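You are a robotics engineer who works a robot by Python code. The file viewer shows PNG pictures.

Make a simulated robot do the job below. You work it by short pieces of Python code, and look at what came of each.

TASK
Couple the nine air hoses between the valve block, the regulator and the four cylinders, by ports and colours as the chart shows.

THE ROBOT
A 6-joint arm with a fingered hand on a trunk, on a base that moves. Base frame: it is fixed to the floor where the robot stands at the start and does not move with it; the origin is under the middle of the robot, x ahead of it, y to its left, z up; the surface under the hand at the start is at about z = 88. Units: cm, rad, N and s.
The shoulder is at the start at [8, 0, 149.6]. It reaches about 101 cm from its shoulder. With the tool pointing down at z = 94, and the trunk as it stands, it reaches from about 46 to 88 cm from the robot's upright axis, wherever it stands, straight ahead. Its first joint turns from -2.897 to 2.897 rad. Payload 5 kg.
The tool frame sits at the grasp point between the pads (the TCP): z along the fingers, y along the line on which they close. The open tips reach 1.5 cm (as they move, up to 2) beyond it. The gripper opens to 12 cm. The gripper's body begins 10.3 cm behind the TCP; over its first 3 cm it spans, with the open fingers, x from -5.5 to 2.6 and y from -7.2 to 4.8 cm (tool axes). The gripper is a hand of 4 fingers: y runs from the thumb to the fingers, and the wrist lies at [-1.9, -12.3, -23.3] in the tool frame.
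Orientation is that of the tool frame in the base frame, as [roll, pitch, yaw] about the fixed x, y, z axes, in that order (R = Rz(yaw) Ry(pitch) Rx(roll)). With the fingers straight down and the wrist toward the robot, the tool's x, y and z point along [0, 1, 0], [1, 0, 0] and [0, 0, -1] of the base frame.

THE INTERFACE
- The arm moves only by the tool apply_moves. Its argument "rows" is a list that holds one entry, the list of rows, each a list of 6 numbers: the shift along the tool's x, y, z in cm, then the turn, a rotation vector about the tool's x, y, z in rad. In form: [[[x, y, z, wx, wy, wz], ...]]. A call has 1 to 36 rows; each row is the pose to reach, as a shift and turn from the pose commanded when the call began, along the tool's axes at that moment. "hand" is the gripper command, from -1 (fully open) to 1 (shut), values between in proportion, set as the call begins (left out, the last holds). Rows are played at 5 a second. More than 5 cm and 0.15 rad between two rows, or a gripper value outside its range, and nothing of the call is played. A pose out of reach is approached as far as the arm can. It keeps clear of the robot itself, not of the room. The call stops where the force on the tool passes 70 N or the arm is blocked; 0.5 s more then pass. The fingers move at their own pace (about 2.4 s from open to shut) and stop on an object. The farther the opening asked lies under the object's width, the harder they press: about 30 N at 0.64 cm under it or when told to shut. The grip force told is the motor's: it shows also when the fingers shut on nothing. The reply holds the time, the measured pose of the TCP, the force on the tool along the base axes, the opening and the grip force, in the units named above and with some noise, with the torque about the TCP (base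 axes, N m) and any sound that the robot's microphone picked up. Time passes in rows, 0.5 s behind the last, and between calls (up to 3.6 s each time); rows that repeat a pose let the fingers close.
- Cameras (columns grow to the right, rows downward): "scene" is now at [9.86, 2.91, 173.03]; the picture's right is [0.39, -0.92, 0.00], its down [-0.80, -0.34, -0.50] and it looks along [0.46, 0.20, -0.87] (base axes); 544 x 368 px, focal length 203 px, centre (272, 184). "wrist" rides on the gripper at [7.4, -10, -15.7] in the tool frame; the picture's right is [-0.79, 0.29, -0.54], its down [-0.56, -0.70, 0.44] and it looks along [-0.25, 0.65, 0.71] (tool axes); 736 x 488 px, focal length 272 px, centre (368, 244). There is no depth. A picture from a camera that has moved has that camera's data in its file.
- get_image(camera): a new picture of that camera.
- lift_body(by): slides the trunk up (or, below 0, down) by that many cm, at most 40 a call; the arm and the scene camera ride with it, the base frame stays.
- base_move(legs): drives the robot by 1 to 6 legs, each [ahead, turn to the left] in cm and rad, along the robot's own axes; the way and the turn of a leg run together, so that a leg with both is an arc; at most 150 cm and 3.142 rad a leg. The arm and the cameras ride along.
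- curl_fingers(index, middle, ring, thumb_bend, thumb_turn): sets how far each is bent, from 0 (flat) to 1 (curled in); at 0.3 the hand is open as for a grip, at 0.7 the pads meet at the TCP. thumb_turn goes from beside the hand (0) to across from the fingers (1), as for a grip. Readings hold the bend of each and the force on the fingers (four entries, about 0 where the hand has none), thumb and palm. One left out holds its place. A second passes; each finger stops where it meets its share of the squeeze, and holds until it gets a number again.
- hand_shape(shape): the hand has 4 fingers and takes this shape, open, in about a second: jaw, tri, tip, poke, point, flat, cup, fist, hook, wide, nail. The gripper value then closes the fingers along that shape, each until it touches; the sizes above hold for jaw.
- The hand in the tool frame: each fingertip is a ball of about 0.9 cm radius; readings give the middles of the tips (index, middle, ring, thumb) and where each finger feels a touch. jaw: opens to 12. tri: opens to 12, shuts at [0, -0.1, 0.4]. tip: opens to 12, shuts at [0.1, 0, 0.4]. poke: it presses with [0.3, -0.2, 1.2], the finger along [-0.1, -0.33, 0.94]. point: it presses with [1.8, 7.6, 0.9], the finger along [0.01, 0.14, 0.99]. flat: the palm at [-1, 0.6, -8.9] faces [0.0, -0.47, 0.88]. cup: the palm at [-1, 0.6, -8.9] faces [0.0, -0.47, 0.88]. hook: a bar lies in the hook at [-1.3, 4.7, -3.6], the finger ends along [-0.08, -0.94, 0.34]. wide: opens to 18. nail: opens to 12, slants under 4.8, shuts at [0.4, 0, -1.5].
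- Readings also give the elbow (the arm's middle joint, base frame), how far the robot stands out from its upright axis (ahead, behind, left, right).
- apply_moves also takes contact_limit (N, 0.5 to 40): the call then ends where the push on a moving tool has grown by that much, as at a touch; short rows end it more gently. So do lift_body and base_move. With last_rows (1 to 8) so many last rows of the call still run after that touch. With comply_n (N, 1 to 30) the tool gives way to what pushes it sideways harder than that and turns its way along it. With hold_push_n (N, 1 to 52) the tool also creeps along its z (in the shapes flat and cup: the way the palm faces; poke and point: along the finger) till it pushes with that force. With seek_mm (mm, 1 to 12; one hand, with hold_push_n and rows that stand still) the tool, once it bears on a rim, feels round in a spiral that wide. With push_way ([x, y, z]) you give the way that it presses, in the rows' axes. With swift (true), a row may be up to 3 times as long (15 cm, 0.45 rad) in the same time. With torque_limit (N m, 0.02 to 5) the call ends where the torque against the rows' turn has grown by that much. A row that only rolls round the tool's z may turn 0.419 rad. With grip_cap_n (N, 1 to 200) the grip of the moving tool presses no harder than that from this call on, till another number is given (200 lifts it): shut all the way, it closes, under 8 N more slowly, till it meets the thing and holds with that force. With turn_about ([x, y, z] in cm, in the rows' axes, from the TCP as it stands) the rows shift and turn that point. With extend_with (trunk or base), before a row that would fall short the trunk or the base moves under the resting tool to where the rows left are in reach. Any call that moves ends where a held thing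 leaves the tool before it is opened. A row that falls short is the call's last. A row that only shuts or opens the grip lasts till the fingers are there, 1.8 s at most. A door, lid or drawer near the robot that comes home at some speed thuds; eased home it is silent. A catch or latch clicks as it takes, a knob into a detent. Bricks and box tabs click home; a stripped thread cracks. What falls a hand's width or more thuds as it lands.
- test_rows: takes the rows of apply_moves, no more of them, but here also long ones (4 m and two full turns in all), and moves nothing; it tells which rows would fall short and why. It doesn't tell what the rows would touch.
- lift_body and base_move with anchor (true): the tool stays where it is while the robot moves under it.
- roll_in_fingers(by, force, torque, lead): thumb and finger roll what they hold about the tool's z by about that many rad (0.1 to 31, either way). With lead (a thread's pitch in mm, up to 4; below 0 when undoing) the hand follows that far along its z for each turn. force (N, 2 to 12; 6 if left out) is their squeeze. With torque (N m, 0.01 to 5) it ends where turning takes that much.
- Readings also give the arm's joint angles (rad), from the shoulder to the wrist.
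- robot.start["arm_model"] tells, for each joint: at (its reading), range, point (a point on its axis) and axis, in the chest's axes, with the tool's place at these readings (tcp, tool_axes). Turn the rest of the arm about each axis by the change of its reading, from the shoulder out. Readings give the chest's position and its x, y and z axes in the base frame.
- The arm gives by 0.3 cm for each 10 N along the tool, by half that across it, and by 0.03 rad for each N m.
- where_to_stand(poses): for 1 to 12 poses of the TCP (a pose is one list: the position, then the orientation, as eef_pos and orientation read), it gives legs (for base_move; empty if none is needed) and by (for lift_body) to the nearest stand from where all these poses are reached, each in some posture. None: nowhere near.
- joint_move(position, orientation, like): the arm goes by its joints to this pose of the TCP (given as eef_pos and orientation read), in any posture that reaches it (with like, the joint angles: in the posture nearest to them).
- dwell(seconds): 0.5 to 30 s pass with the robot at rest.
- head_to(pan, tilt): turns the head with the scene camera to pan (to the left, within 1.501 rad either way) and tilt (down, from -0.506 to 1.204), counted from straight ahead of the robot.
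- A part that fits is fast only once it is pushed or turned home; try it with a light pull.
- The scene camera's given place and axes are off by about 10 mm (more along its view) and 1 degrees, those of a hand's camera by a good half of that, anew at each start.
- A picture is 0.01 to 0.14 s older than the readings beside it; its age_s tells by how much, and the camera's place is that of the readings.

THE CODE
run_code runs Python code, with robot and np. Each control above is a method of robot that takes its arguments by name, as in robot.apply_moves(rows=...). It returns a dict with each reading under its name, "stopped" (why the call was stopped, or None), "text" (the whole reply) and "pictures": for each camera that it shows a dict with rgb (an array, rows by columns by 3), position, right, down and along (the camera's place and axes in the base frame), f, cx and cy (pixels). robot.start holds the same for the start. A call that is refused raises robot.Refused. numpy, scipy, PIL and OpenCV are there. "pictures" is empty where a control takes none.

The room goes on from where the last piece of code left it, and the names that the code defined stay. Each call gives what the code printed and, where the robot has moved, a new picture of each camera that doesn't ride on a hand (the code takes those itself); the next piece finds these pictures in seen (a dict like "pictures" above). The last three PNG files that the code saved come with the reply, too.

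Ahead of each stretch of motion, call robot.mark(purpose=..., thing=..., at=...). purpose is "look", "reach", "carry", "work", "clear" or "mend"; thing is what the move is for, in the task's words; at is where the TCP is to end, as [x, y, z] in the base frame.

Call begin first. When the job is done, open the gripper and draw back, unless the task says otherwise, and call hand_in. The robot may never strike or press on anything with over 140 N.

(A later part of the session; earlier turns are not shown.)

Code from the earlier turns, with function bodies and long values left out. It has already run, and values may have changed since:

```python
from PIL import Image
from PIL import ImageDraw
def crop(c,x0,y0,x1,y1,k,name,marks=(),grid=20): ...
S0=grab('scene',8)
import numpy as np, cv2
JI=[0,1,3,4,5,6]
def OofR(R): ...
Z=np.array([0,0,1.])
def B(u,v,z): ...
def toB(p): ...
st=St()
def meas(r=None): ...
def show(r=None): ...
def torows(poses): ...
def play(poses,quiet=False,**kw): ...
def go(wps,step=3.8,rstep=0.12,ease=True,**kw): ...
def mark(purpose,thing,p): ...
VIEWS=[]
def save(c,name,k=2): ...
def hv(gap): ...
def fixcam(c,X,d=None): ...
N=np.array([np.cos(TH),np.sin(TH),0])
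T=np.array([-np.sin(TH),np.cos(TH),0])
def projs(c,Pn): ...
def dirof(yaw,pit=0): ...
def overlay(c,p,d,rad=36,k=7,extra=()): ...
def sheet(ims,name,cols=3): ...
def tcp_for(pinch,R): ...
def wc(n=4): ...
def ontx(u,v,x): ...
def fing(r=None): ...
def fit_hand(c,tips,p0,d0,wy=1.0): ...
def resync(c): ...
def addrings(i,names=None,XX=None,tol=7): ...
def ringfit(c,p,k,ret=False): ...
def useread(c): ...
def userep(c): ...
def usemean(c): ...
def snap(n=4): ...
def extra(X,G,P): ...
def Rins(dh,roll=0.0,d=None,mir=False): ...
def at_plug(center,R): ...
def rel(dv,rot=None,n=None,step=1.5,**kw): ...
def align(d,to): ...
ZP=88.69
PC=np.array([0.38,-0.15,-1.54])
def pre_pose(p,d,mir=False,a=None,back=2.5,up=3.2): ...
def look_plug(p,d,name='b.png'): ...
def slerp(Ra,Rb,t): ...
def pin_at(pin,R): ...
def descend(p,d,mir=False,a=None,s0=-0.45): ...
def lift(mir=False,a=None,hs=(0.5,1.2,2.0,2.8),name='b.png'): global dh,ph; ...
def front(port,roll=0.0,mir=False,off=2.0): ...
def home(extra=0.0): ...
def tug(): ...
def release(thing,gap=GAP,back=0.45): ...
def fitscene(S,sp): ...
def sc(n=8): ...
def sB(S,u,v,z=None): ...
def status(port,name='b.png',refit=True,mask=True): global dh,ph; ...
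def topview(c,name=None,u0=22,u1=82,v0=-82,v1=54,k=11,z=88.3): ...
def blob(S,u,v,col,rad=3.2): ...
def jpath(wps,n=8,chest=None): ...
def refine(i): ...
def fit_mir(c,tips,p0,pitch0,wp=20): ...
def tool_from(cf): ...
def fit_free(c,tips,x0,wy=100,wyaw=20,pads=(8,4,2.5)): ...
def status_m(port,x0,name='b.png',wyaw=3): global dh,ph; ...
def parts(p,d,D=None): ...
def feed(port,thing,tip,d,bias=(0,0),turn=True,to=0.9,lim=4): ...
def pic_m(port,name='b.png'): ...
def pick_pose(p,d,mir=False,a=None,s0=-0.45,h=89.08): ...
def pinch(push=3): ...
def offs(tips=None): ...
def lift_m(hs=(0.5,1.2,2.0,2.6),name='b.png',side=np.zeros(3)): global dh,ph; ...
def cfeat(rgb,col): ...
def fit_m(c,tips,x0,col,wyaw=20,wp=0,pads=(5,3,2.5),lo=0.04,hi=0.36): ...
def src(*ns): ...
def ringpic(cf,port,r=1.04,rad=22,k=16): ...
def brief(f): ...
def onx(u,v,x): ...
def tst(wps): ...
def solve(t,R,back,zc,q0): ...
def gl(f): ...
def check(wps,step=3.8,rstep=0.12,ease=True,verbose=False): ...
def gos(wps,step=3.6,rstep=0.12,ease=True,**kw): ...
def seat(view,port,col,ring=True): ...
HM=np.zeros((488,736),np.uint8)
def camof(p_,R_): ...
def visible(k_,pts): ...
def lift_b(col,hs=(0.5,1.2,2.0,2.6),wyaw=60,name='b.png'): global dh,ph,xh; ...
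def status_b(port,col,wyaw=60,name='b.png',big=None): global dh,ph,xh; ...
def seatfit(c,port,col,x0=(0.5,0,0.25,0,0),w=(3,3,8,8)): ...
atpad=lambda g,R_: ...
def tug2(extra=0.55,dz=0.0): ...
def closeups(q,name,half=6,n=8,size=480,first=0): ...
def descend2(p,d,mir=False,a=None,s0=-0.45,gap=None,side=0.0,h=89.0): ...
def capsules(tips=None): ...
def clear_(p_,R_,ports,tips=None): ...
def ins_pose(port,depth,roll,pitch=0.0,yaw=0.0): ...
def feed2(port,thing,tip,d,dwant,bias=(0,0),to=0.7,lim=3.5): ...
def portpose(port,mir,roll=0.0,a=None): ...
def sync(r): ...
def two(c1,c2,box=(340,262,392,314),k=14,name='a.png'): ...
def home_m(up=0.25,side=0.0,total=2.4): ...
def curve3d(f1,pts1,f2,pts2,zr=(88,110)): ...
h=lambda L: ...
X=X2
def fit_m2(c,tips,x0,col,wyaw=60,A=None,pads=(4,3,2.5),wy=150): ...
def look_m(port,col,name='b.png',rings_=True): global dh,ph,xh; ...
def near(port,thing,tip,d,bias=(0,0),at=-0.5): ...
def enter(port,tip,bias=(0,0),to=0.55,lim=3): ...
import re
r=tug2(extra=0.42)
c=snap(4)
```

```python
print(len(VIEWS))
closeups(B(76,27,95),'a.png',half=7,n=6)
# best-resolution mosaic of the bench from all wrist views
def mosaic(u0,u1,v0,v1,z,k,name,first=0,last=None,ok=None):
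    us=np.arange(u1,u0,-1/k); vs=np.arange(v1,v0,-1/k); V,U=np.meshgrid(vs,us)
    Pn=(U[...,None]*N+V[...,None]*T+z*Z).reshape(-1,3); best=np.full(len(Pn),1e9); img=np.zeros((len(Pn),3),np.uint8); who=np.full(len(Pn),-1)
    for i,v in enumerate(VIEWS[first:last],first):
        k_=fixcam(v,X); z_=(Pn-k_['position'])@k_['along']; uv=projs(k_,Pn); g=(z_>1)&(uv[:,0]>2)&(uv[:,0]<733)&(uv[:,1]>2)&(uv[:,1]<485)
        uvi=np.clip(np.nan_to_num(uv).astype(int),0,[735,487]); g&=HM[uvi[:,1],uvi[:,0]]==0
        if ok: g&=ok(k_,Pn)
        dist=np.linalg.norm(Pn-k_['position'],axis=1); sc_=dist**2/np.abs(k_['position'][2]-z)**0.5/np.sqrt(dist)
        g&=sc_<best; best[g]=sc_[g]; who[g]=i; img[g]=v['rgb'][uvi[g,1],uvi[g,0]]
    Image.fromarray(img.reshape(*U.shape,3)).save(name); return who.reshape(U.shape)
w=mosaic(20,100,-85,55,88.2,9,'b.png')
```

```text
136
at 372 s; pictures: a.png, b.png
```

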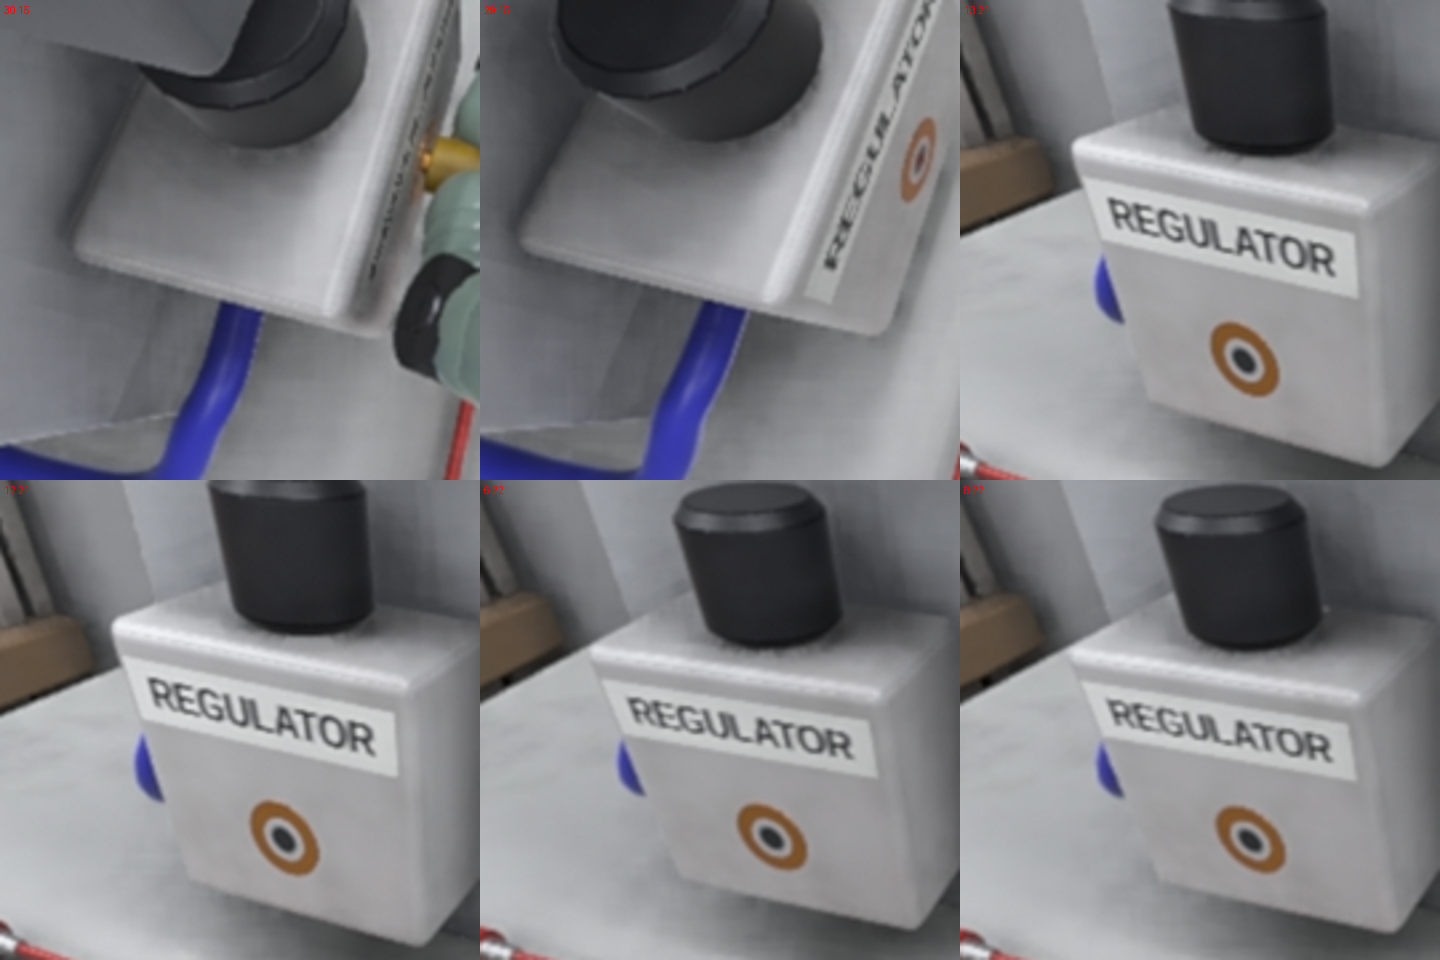

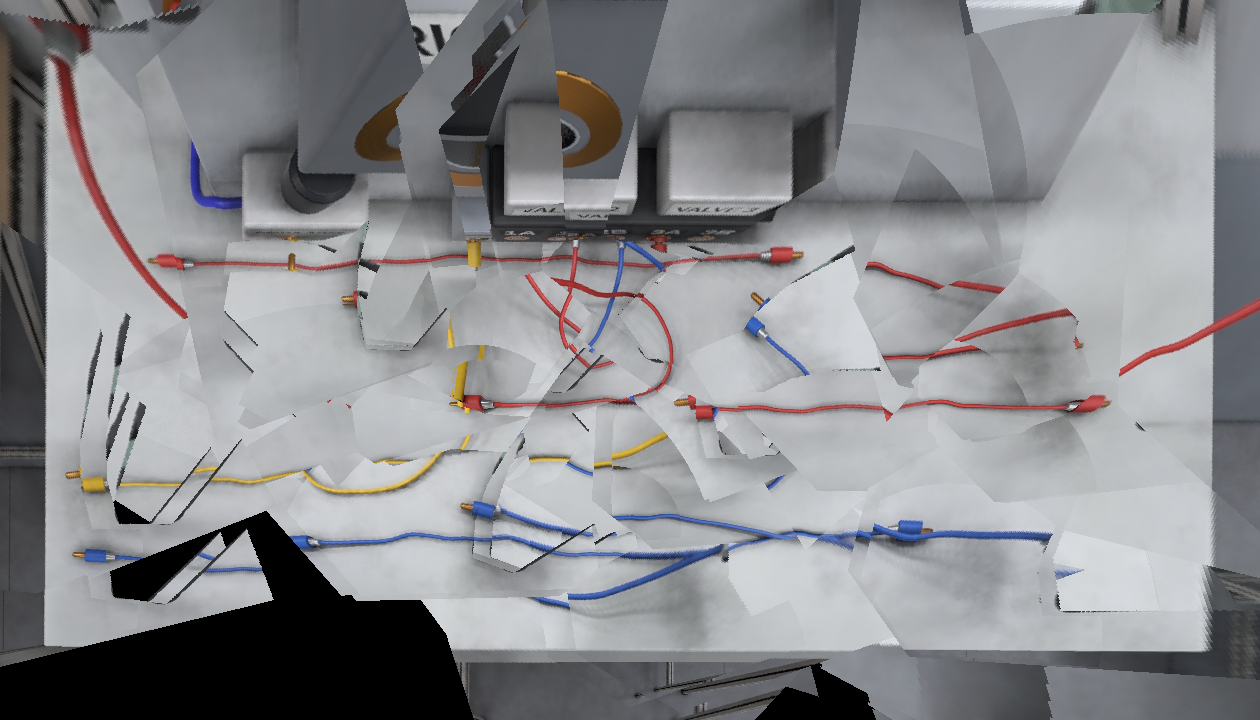

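```python
def okfloor(k_,pts):
    s_=(k_['position'][2]-87)/(k_['position'][2]-pts[:,2]); hit=k_['position']+(pts-k_['position'])*s_[:,None]; hu=hit@N; hv_=hit@T
    return ~((hu>27.5)&(hu<95)&(hv_>-79.5)&(hv_<49.5))
w=mosaic(-60,110,-140,100,0.3,5,'b.png',ok=okfloor)
im=Image.open('b.png'); a=np.clip(np.array(im).astype(float)*2.0,0,255).astype(np.uint8); im=Image.fromarray(a); dr=ImageDraw.Draw(im)
f=lambda u,v:((100-v)*5,(110-u)*5)
dr.rectangle([f(94,49),f(28,-79)],outline=(255,255,0)); 
cx,cy=toB(np.array([5.55,0,0]))[:2]; dr.ellipse([f(cx+33,cy+33),f(cx-33,cy-33)],outline=(255,0,0))
im.save('b.png'); print(np.unique(w))
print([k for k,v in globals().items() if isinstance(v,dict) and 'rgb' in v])
import os; print(os.listdir('.'))
```

```text
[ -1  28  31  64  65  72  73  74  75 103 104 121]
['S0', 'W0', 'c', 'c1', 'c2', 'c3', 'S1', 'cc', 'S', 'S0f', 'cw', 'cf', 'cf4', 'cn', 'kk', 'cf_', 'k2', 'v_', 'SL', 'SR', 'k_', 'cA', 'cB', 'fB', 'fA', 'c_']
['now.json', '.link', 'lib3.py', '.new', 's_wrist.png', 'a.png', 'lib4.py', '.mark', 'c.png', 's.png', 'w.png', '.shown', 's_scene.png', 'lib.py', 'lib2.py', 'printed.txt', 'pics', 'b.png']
at 372 s; pictures: b.png
```

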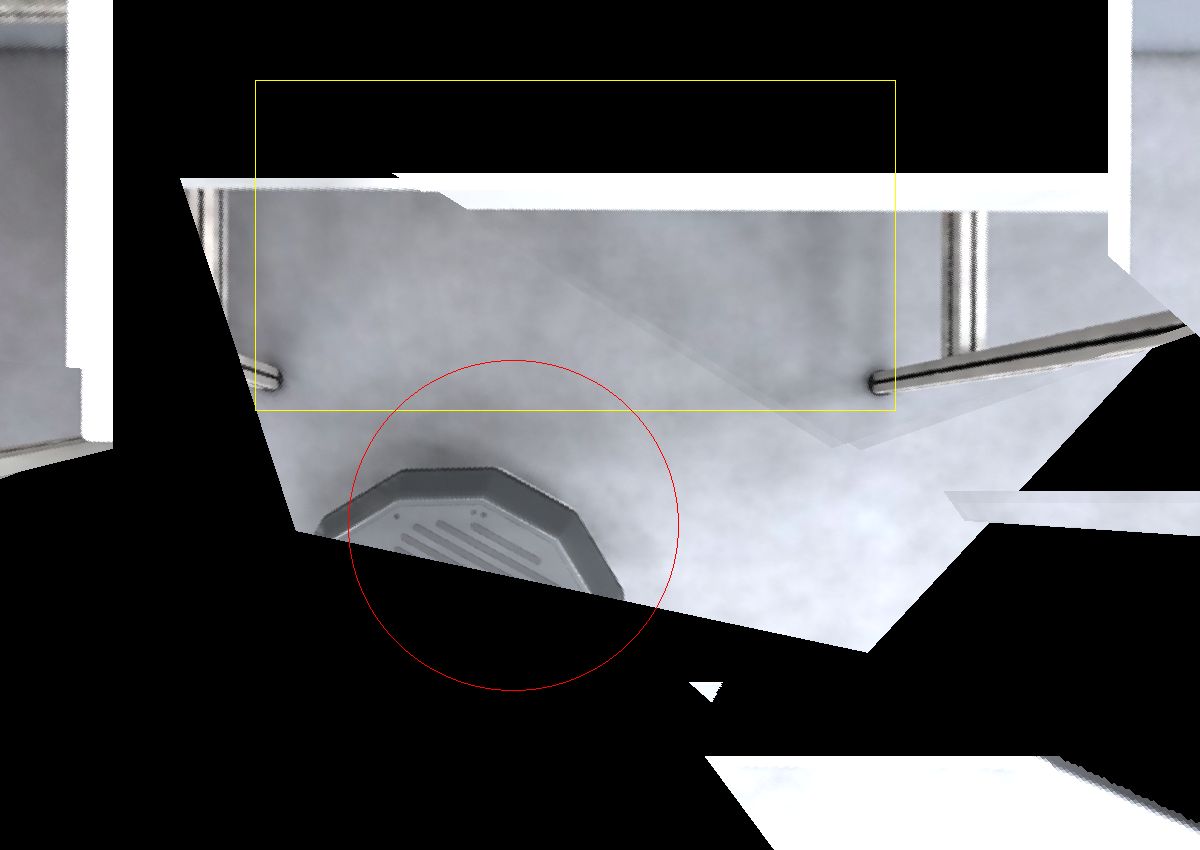

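```python
s0=robot.start['pictures']['scene']
Image.fromarray(S0['rgb']).crop((120,180,470,300)).resize((1400,480),Image.LANCZOS).save('a.png')
W=Image.new('RGB',(1088,1472))
for i,k in enumerate(['SL','SR']):
    a=globals()[k]['rgb']; print(k,globals()[k]['position'],globals()[k]['along'])
    W.paste(Image.fromarray(a).resize((1088,736),Image.LANCZOS),(0,736*i))
W.save('b.png')
print(os.listdir('pics')[:10],len(os.listdir('pics')))
```

```text
SL [-10.75  10.2  166.91] [ 0.06  0.8  -0.6 ]
SR [ -7.32  -9.39 166.91] [ 0.29 -0.74 -0.6 ]
['024_wrist.json', '485_wrist.png', '136_wrist.png', '898_wrist.json', '1219_wrist.json', '001_scene.png', '576_scene.json', '308_scene.json', '585_wrist.png', '799_wrist.json'] 2040
at 372 s; pictures: a.png, b.png
```

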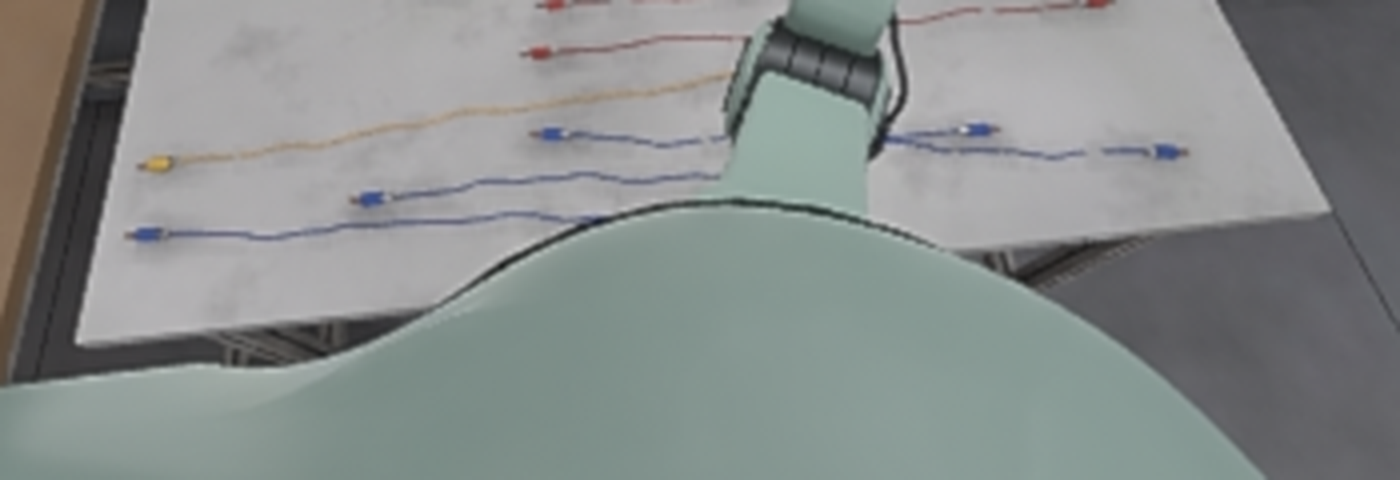

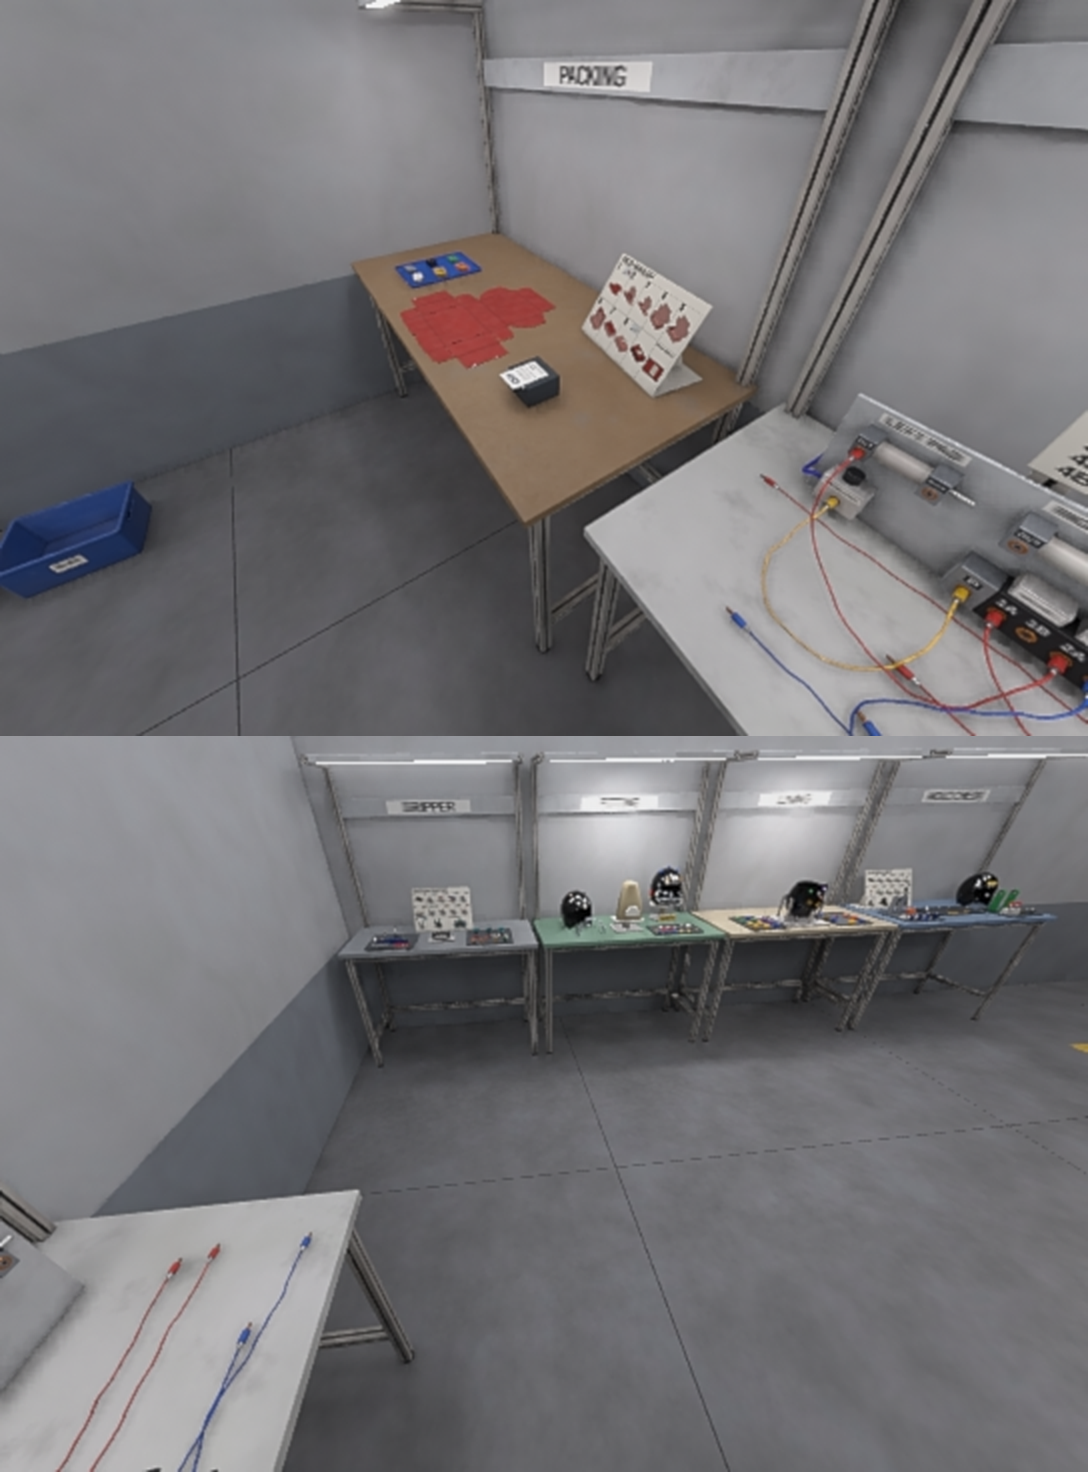

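```python
S=sc(8); topview(S,'a.png'); print('L',blob(S,39.5,21.1,'b'),'R',blob(S,40.2,-45.7,'b'),'r1L',blob(S,70.6,35.4,'r'),'r1R',blob(S,71.3,-31.6,'r'))
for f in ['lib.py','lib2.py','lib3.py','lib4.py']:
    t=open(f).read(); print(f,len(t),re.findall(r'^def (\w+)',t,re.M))
print(brief(pre_pose)); print(brief(front)); print(brief(lift)); print(brief(look_plug)); print(brief(pin_at))
```

```text
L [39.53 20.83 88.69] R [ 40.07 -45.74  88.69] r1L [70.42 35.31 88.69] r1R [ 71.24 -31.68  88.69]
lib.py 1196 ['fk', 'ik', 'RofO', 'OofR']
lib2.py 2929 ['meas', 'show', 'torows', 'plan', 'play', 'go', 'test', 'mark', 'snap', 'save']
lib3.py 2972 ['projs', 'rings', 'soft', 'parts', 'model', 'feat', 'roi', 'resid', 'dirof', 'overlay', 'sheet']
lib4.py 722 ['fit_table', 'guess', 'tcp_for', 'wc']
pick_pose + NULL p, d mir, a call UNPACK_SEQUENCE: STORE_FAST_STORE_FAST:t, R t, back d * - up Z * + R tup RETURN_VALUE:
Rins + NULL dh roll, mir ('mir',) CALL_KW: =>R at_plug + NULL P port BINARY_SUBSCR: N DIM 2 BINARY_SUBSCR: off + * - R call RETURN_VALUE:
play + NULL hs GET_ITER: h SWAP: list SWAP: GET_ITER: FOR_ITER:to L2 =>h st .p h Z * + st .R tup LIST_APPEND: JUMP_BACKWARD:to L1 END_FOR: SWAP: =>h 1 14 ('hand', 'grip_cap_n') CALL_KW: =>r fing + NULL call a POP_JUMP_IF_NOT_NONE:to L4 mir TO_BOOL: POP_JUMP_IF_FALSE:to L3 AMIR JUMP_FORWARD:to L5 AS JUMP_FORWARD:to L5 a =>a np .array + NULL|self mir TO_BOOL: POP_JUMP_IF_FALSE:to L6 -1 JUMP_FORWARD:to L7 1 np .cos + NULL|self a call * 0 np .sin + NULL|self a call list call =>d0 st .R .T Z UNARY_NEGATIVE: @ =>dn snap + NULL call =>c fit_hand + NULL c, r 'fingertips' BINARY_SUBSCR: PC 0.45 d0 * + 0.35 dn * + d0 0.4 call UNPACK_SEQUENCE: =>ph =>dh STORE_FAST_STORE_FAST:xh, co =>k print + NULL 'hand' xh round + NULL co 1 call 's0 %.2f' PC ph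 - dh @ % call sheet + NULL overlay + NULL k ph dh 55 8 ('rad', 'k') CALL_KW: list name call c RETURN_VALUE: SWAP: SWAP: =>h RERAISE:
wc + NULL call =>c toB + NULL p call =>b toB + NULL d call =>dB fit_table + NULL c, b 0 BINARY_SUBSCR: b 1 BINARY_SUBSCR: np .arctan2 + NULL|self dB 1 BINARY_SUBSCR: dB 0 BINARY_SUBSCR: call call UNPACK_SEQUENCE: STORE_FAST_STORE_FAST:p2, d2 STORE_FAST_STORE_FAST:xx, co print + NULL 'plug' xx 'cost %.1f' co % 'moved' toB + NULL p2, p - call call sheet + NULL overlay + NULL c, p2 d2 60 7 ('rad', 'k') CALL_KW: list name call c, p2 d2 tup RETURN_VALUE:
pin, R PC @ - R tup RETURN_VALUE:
at 372 s; pictures: a.png
```

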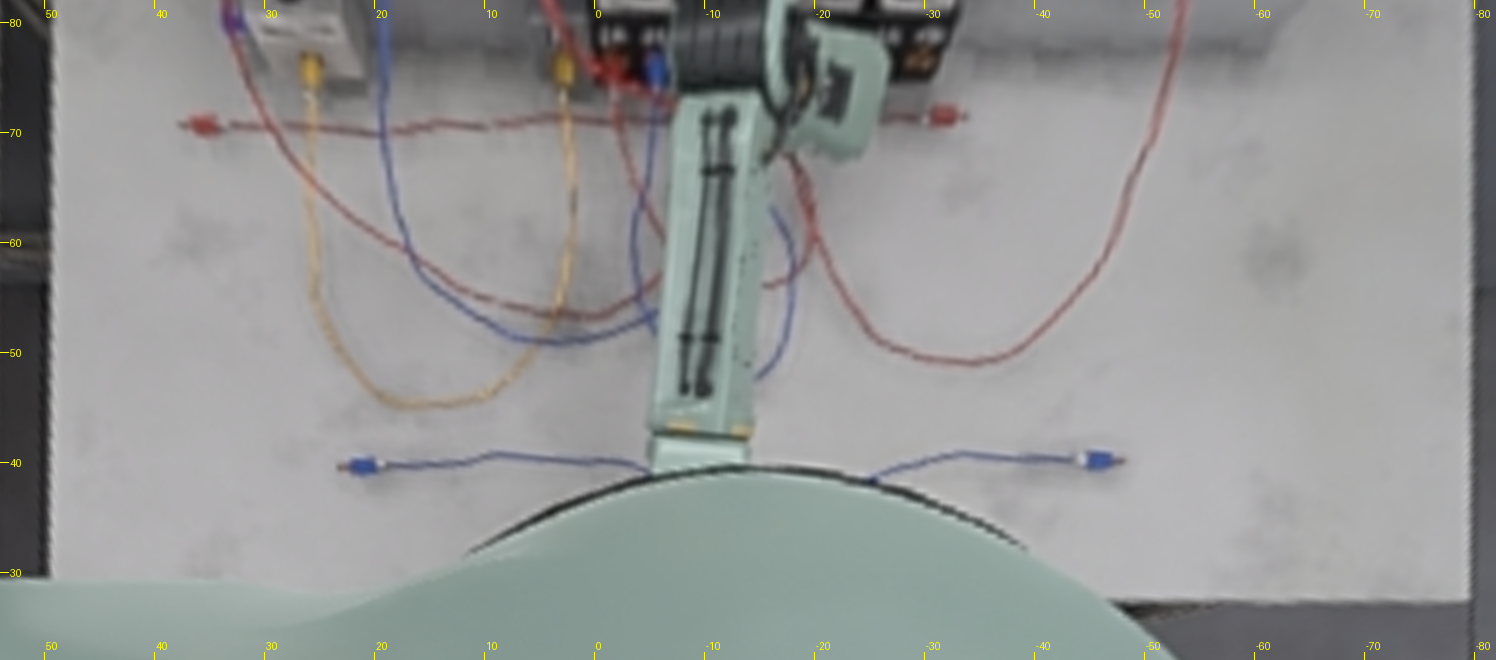

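```python
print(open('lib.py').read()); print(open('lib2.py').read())
pL=B(39.53,20.83,ZP); dL=dirof(np.pi/2); pR=B(40.07,-45.74,ZP); dR=dirof(-np.pi/2)
print(toB(dL))
print([ (j['range']) for j in robot.start['arm_model']['joints']] if 'joints' in robot.start['arm_model'] else robot.start['arm_model'])
for nm,(p_,d_) in (('L',(pL,dL)),('R',(pR,dR))):
    for a_ in (0.53,0.35):
        t,R_=pick_pose(p_,d_,False,a_,-0.5)
        print(nm,a_,robot.test_rows(rows=[torows([(t,R_)])])['text'][:400])
```

```text
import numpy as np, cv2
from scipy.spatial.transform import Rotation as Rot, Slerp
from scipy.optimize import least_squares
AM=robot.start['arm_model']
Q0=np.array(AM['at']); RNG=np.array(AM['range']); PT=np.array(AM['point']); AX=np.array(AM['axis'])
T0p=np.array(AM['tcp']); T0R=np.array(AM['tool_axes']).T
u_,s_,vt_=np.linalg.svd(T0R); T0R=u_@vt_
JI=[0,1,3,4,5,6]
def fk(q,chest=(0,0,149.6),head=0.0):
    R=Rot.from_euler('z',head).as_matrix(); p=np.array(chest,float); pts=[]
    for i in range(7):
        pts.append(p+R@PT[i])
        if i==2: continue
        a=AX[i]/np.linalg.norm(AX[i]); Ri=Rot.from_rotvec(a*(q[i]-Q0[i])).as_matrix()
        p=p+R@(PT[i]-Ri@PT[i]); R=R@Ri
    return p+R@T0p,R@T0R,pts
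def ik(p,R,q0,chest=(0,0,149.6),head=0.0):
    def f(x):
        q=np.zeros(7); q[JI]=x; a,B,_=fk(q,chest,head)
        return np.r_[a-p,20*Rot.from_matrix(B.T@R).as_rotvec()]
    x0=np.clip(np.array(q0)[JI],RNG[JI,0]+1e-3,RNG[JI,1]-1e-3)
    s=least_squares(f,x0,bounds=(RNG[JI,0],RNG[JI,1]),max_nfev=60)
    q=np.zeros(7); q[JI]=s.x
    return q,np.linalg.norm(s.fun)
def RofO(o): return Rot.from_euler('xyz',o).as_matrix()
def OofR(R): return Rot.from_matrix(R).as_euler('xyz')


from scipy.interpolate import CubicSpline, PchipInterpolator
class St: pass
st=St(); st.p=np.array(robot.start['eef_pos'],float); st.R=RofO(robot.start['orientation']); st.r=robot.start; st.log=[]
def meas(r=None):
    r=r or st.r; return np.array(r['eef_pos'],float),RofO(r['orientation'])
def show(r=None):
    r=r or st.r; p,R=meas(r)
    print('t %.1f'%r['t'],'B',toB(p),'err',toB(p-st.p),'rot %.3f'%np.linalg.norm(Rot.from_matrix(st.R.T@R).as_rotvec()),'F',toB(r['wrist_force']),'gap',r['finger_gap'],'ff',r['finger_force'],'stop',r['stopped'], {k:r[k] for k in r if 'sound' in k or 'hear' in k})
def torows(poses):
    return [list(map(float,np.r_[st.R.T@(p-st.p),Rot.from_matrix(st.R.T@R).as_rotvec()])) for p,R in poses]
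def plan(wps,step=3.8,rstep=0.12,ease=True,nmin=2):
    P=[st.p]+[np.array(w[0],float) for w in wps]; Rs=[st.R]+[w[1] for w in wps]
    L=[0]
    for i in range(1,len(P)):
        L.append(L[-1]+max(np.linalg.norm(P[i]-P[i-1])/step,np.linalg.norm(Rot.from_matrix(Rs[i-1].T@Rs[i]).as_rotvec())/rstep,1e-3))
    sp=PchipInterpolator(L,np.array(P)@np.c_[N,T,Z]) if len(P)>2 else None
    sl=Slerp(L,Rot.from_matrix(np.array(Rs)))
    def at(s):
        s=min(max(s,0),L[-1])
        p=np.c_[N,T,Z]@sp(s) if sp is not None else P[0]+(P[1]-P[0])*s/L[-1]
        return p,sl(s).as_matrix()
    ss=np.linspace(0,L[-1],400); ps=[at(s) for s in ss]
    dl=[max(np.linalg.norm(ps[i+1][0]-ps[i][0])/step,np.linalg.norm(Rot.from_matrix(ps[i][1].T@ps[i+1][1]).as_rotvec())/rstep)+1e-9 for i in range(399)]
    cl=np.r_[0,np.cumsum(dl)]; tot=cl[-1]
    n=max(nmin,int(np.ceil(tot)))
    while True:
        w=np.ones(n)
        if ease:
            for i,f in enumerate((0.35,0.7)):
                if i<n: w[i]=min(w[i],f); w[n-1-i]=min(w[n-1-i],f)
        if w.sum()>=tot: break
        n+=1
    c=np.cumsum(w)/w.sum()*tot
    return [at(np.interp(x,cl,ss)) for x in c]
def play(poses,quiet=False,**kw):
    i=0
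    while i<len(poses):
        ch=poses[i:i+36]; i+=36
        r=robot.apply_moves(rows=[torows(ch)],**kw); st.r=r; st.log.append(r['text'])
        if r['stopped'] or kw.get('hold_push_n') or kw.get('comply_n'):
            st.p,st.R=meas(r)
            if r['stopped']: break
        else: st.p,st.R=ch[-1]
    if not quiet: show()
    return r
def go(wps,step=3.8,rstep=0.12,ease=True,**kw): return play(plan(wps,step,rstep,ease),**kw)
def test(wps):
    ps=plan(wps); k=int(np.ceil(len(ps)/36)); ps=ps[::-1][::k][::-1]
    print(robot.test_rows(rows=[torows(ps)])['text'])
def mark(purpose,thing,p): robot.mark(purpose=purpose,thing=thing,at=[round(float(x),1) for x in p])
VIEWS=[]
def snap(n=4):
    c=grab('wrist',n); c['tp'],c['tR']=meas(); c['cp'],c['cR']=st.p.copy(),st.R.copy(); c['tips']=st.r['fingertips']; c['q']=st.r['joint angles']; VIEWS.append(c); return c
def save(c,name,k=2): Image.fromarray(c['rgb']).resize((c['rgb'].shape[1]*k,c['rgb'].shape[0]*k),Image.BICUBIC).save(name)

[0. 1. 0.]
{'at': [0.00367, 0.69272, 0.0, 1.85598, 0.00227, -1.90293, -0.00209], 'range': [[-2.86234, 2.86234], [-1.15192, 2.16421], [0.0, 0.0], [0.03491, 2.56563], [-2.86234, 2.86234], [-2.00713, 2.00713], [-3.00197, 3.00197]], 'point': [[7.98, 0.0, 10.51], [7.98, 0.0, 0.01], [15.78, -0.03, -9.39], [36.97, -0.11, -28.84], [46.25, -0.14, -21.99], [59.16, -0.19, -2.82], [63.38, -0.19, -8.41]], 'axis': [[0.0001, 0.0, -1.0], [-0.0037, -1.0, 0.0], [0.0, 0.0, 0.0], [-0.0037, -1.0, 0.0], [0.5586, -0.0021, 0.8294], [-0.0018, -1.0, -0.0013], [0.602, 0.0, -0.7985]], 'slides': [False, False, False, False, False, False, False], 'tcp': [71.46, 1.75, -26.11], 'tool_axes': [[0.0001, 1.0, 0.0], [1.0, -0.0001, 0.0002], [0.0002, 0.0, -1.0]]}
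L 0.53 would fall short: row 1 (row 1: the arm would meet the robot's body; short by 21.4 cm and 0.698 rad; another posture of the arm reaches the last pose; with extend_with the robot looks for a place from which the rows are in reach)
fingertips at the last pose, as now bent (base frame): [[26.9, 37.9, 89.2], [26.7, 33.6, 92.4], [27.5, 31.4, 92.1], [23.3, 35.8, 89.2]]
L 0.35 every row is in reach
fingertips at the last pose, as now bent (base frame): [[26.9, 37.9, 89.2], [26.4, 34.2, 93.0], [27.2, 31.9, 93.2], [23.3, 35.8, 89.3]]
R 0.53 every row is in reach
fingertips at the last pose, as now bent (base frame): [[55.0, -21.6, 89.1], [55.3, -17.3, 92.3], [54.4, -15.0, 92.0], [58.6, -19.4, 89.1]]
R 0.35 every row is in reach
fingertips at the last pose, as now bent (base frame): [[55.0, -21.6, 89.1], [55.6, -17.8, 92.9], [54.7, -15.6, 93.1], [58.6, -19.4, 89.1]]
at 372 s; pictures: scene
```

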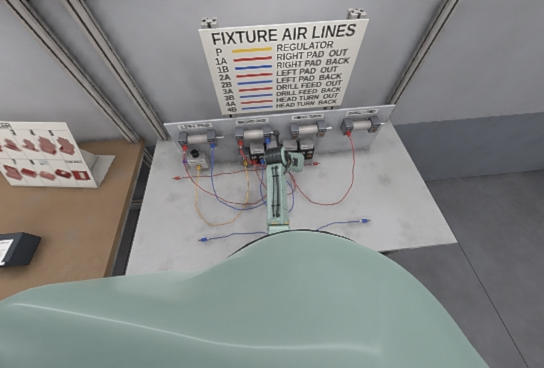

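```python
po=lambda t,R_:[float(x) for x in np.r_[t,OofR(R_)]]
tL=pick_pose(pL,dL,False,None,-0.5); preL=pre_pose(pL,dL)
print(robot.where_to_stand(poses=[po(*tL),po(*preL)])['text'][:300])
q0=np.array(st.r['joint angles'])
for back,zc in ((-5.55,147),(-5.55,156),(0,147),(5,147)):
    for nm,w in (('L',tL),('preL',preL),('3B',portpose('3B',False,0.3)),('R',pick_pose(pR,dR,False,None,-0.5)),('DFb',portpose('DFb',False,0.0))):
        q,e=solve(*w,back,zc,[q0,[1.0,-0.3,0,2.2,0.5,-1.5,1.5],[-0.5,0.5,0,1.5,0,-1.5,2.8]]); print(back,zc,nm,q[JI].round(2),round(e,2))
Rm=slerp(st.R,preL[1],0.5)
wps=[(st.p-1.0*N+3*Z,st.R),(B(62,-14,103),slerp(st.R,preL[1],0.12)),(B(48,12,101),slerp(st.R,preL[1],0.75)),preL,tL]
print(check(wps))
```

```text
legs: []
by: 0.0
-5.55 147 L [-1.23 -0.43  2.06 -0.13 -0.83  0.96] 0.0
-5.55 147 preL [-1.13 -0.47  2.18 -0.04 -0.9   0.82] 0.0
-5.55 147 3B [-0.34  0.26  1.6  -0.31 -1.37  1.65] 0.0
-5.55 147 R [ 0.07  0.25  1.38 -0.78 -1.91  2.59] 0.0
-5.55 147 DFb [ 0.14  0.59  1.39 -0.26 -1.21  1.11] 0.0
-5.55 156 L [-1.23 -0.39  1.77 -0.18 -0.58  1.02] 0.0
-5.55 156 preL [-1.13 -0.45  1.9  -0.05 -0.65  0.84] 0.0
-5.55 156 3B [-0.34  0.25  1.35 -0.34 -1.12  1.74] 0.0
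-5.55 156 R [ 0.07  0.3   1.04 -0.73 -1.7   2.8 ] 0.0
-5.55 156 DFb [ 0.14  0.54  1.2  -0.3  -0.99  1.18] 0.0
0 147 L [-1.   -0.37  2.02  0.09 -0.85  0.65] 0.0
0 147 preL [-0.9  -0.39  2.13  0.17 -0.95  0.54] 0.0
0 147 3B [-0.31  0.39  1.4  -0.3  -1.29  1.64] 0.0
0 147 R [ 0.06  0.4   1.15 -0.76 -1.86  2.65] 0.0
0 147 DFb [ 0.13  0.74  1.11 -0.29 -1.09  1.16] 0.0
5 147 L [-0.84 -0.29  1.97  0.23 -0.9   0.45] 0.0
5 147 preL [-0.75 -0.3   2.07  0.29 -1.01  0.37] 0.0
5 147 3B [-0.28  0.52  1.19 -0.3  -1.21  1.64] 0.0
5 147 R [ 0.06  0.57  0.88 -0.74 -1.78  2.73] 0.0
5 147 DFb [ 0.12  0.92  0.76 -0.33 -0.93  1.23] 0.0
rows 20 qmin [-1.23 -0.48  1.69 -0.36 -1.64  0.83] qmax [-0.4   0.21  2.4  -0.04 -0.83  1.74] err 0.0 elbow zmin 106 umax 24
True
at 372 s; pictures: scene
```

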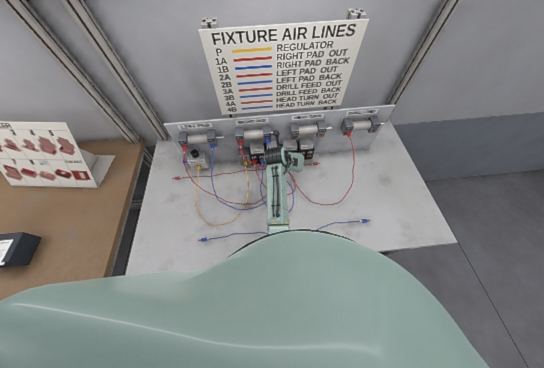

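```python
wps=[(st.p-0.8*N+2.6*Z,st.R),(B(59,-17,101),slerp(st.R,preL[1],0.06)),(B(47,-3,103),slerp(st.R,preL[1],0.5)),(B(41,13,97),slerp(st.R,preL[1],0.92)),preL]
mark('reach','blue hose, left plug',tL[0])
if check(wps+[tL]):
    r=go(wps,step=3.6,hand=hv(2.5))
    c,p,d=look_plug(pL,dL); save(c,'a.png')
```

```text
rows 22 qmin [-1.23 -0.53  1.68 -0.36 -1.61  0.77] qmax [-0.3   0.22  2.55  0.03 -0.83  1.74] err 0.0 elbow zmin 106 umax 24
would fall short: row 10, 11, 12, 13, 14, 15, 16, 17, 18, 19, 20, 21, 22 (row 10: the arm would meet the robot's body; short by 2.9 cm and 0.105 rad; another posture of the arm reaches the last pose; with extend_with the robot looks for a place from which the rows are in reach)
at 372 s; pictures: scene
```

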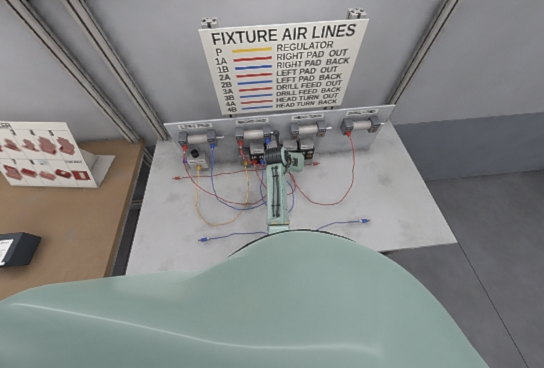

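```python
cands=[[(st.p-0.8*N+2.6*Z,st.R),(B(61,-16,102),slerp(st.R,preL[1],0.06)),(B(54,-1,106),slerp(st.R,preL[1],0.4)),(B(46,14,100),slerp(st.R,preL[1],0.8)),preL],
       [(st.p-0.8*N+2.6*Z,st.R),(B(61,-16,103),slerp(st.R,preL[1],0.06)),(B(56,-1,108),slerp(st.R,preL[1],0.4)),(B(48,15,101),slerp(st.R,preL[1],0.8)),preL]]
for wps in cands:
    if check(wps+[tL]):
        mark('reach','blue hose, left plug',tL[0])
        r=go(wps,step=3.6,hand=hv(2.5))
        c,p,d=look_plug(pL,dL); save(c,'a.png'); break
```

```text
rows 21 qmin [-1.23 -0.47  1.69 -0.36 -1.65  0.83] qmax [-0.38  0.22  2.48 -0.04 -0.83  1.74] err 0.0 elbow zmin 106 umax 24
t 376.7 B [39.89 18.33 90.71] err [ 0.21 -0.   -0.05] rot 0.005 F [-0.41 -0.12  0.1 ] gap 2.47 ff 0.1 stop None {}
plug [39.62 21.1   1.62  0.  ] cost 4.2 moved [0.09 0.27 0.  ]
at 377 s; pictures: scene, b.png, a.png
```

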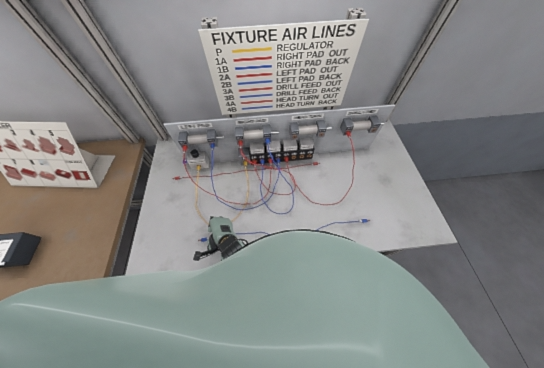

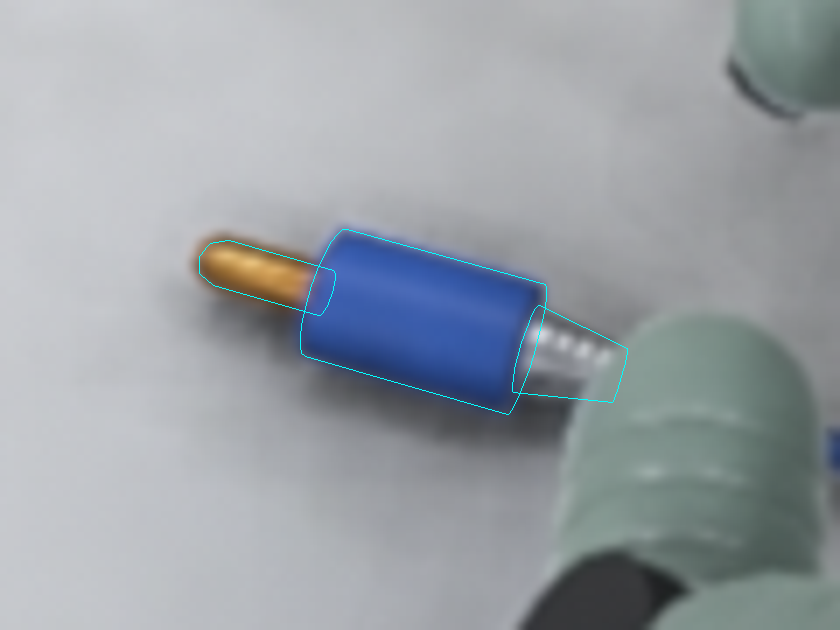

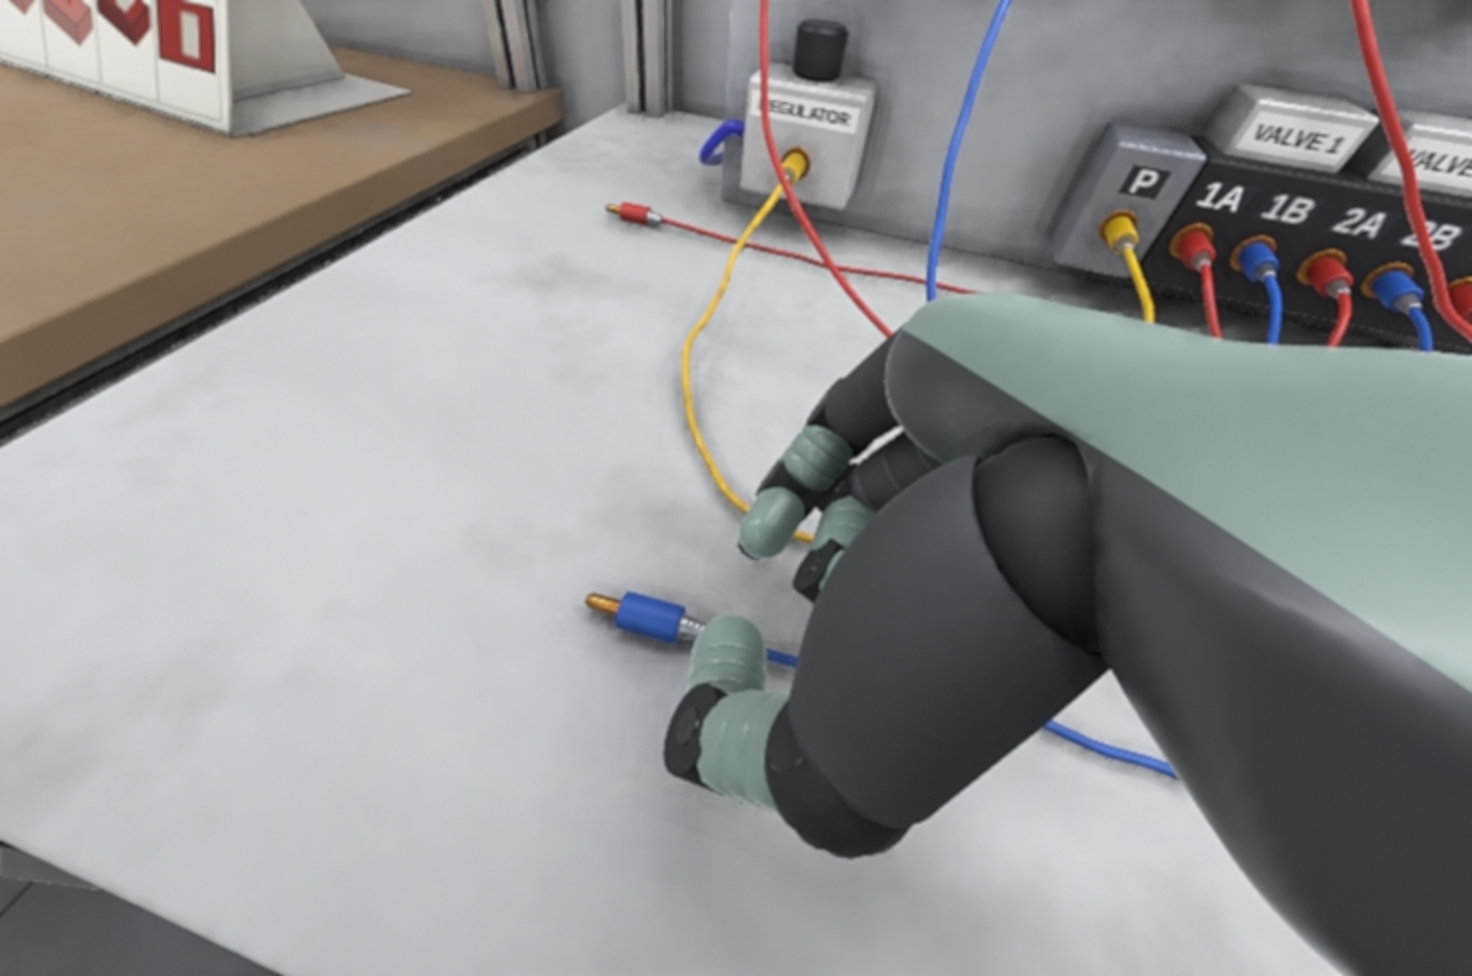

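```python
r=descend2(p,d,False,None,s0=-0.5)
c=snap(4); sheet([overlay(fixcam(c,X),p,d,rad=50,k=9)],'b.png')
```

```text
t 378.1 B [39.72 21.15 87.78] err [-0.05  0.09  0.3 ] rot 0.006 F [-0.08  0.27  0.1 ] gap 2.47 ff 0.1 stop None {}
['bend: [0.72, 0.93, 0.95, 0.48, 1.0]', 'finger forces: [0.0, 0.0, 0.0, 0.0, 0.0, 0.1]', 'fingertips: [[0.41, 2.18, -1.53], [-1.07, -0.43, -5.68], [-3.38, -0.89, -6.59], [0.33, -2.23, -1.59]]']
pinch vs plug: along -0.42 left 0.04 z 89.30
at 378 s; pictures: scene, b.png
```

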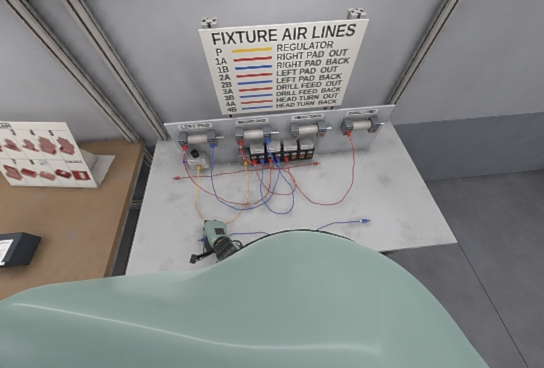

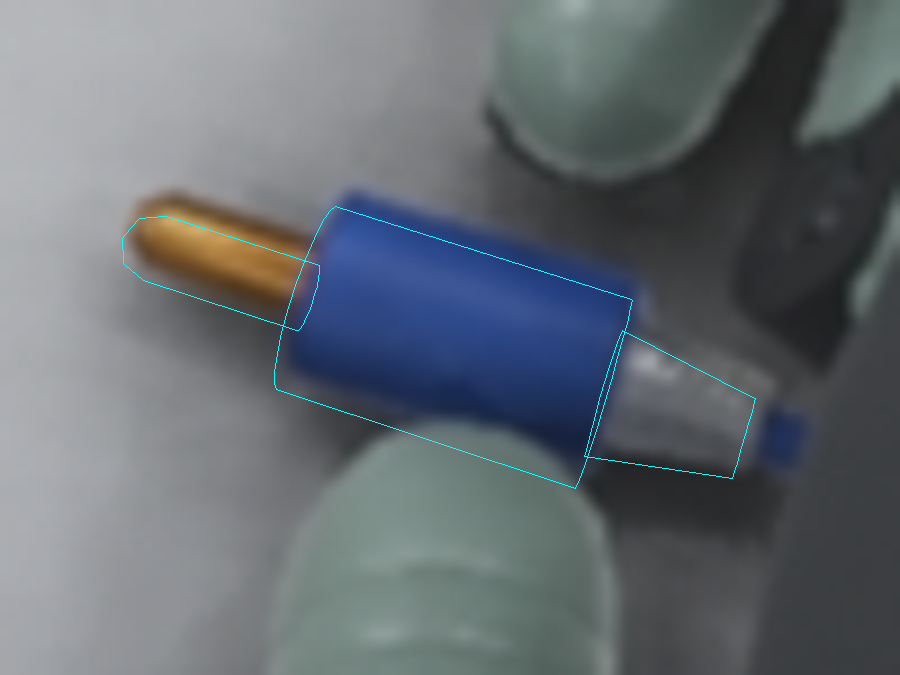

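```python
r=play([(st.p-0.12*Z,st.R)]); pm,Rm=meas(); print('pinch z',(pm+Rm@PC)[2])
if (pm+Rm@PC)[2]>89.15: r=play([(st.p-((pm+Rm@PC)[2]-89.02)*Z,st.R)])
pinch(3)
mark('carry','blue hose, plug to port 3B',portpose('3B',False,0.3)[0])
c=lift()
```

```text
t 378.8 B [39.76 21.   87.6 ] err [-0.   -0.06  0.24] rot 0.003 F [ 0.65  0.78 -0.3 ] gap 2.47 ff 0.0 stop None {}
pinch z 89.12057846101554
t 380.9 B [39.85 20.92 87.52] err [0. 0. 0.] rot 0.000 F [-0.27 -0.08  2.8 ] gap 0.73 ff 5.0 stop None {}
['bend: [0.74, 0.99, 1.0, 0.48, 1.0]', 'finger forces: [5.0, 0.0, 0.0, 0.1, 5.3, 0.1]', 'fingertips: [[0.54, 1.14, -1.37], [-1.17, -0.31, -6.71], [-3.27, -0.76, -7.58], [0.36, -1.64, -1.67]]', 'touch: [[0.41, 0.52, -1.3], -, -, [0.23, -0.94, -1.41]]']
tips z [88.97, 89.14]
t 382.2 B [39.69 21.09 90.31] err [-0.15  0.18 -0.01] rot 0.002 F [ 0.74 -0.52  0.1 ] gap 0.52 ff 14.5 stop None {}
['bend: [0.75, 1.0, 1.0, 0.48, 1.0]', 'finger forces: [11.1, 0.1, 0.0, 0.1, 11.1, 0.0]', 'fingertips: [[0.53, 1.0, -1.47], [-1.05, -0.29, -6.91], [-3.35, -0.54, -7.77], [0.12, -1.61, -1.7]]', 'touch: [[0.38, 0.41, -1.09], -, -, [0.41, -0.97, -1.22]]']
hand [ 0.57 -0.26 -1.02  0.54 -0.08] 10.0 s0 -0.44
at 382 s; pictures: scene, b.png
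```

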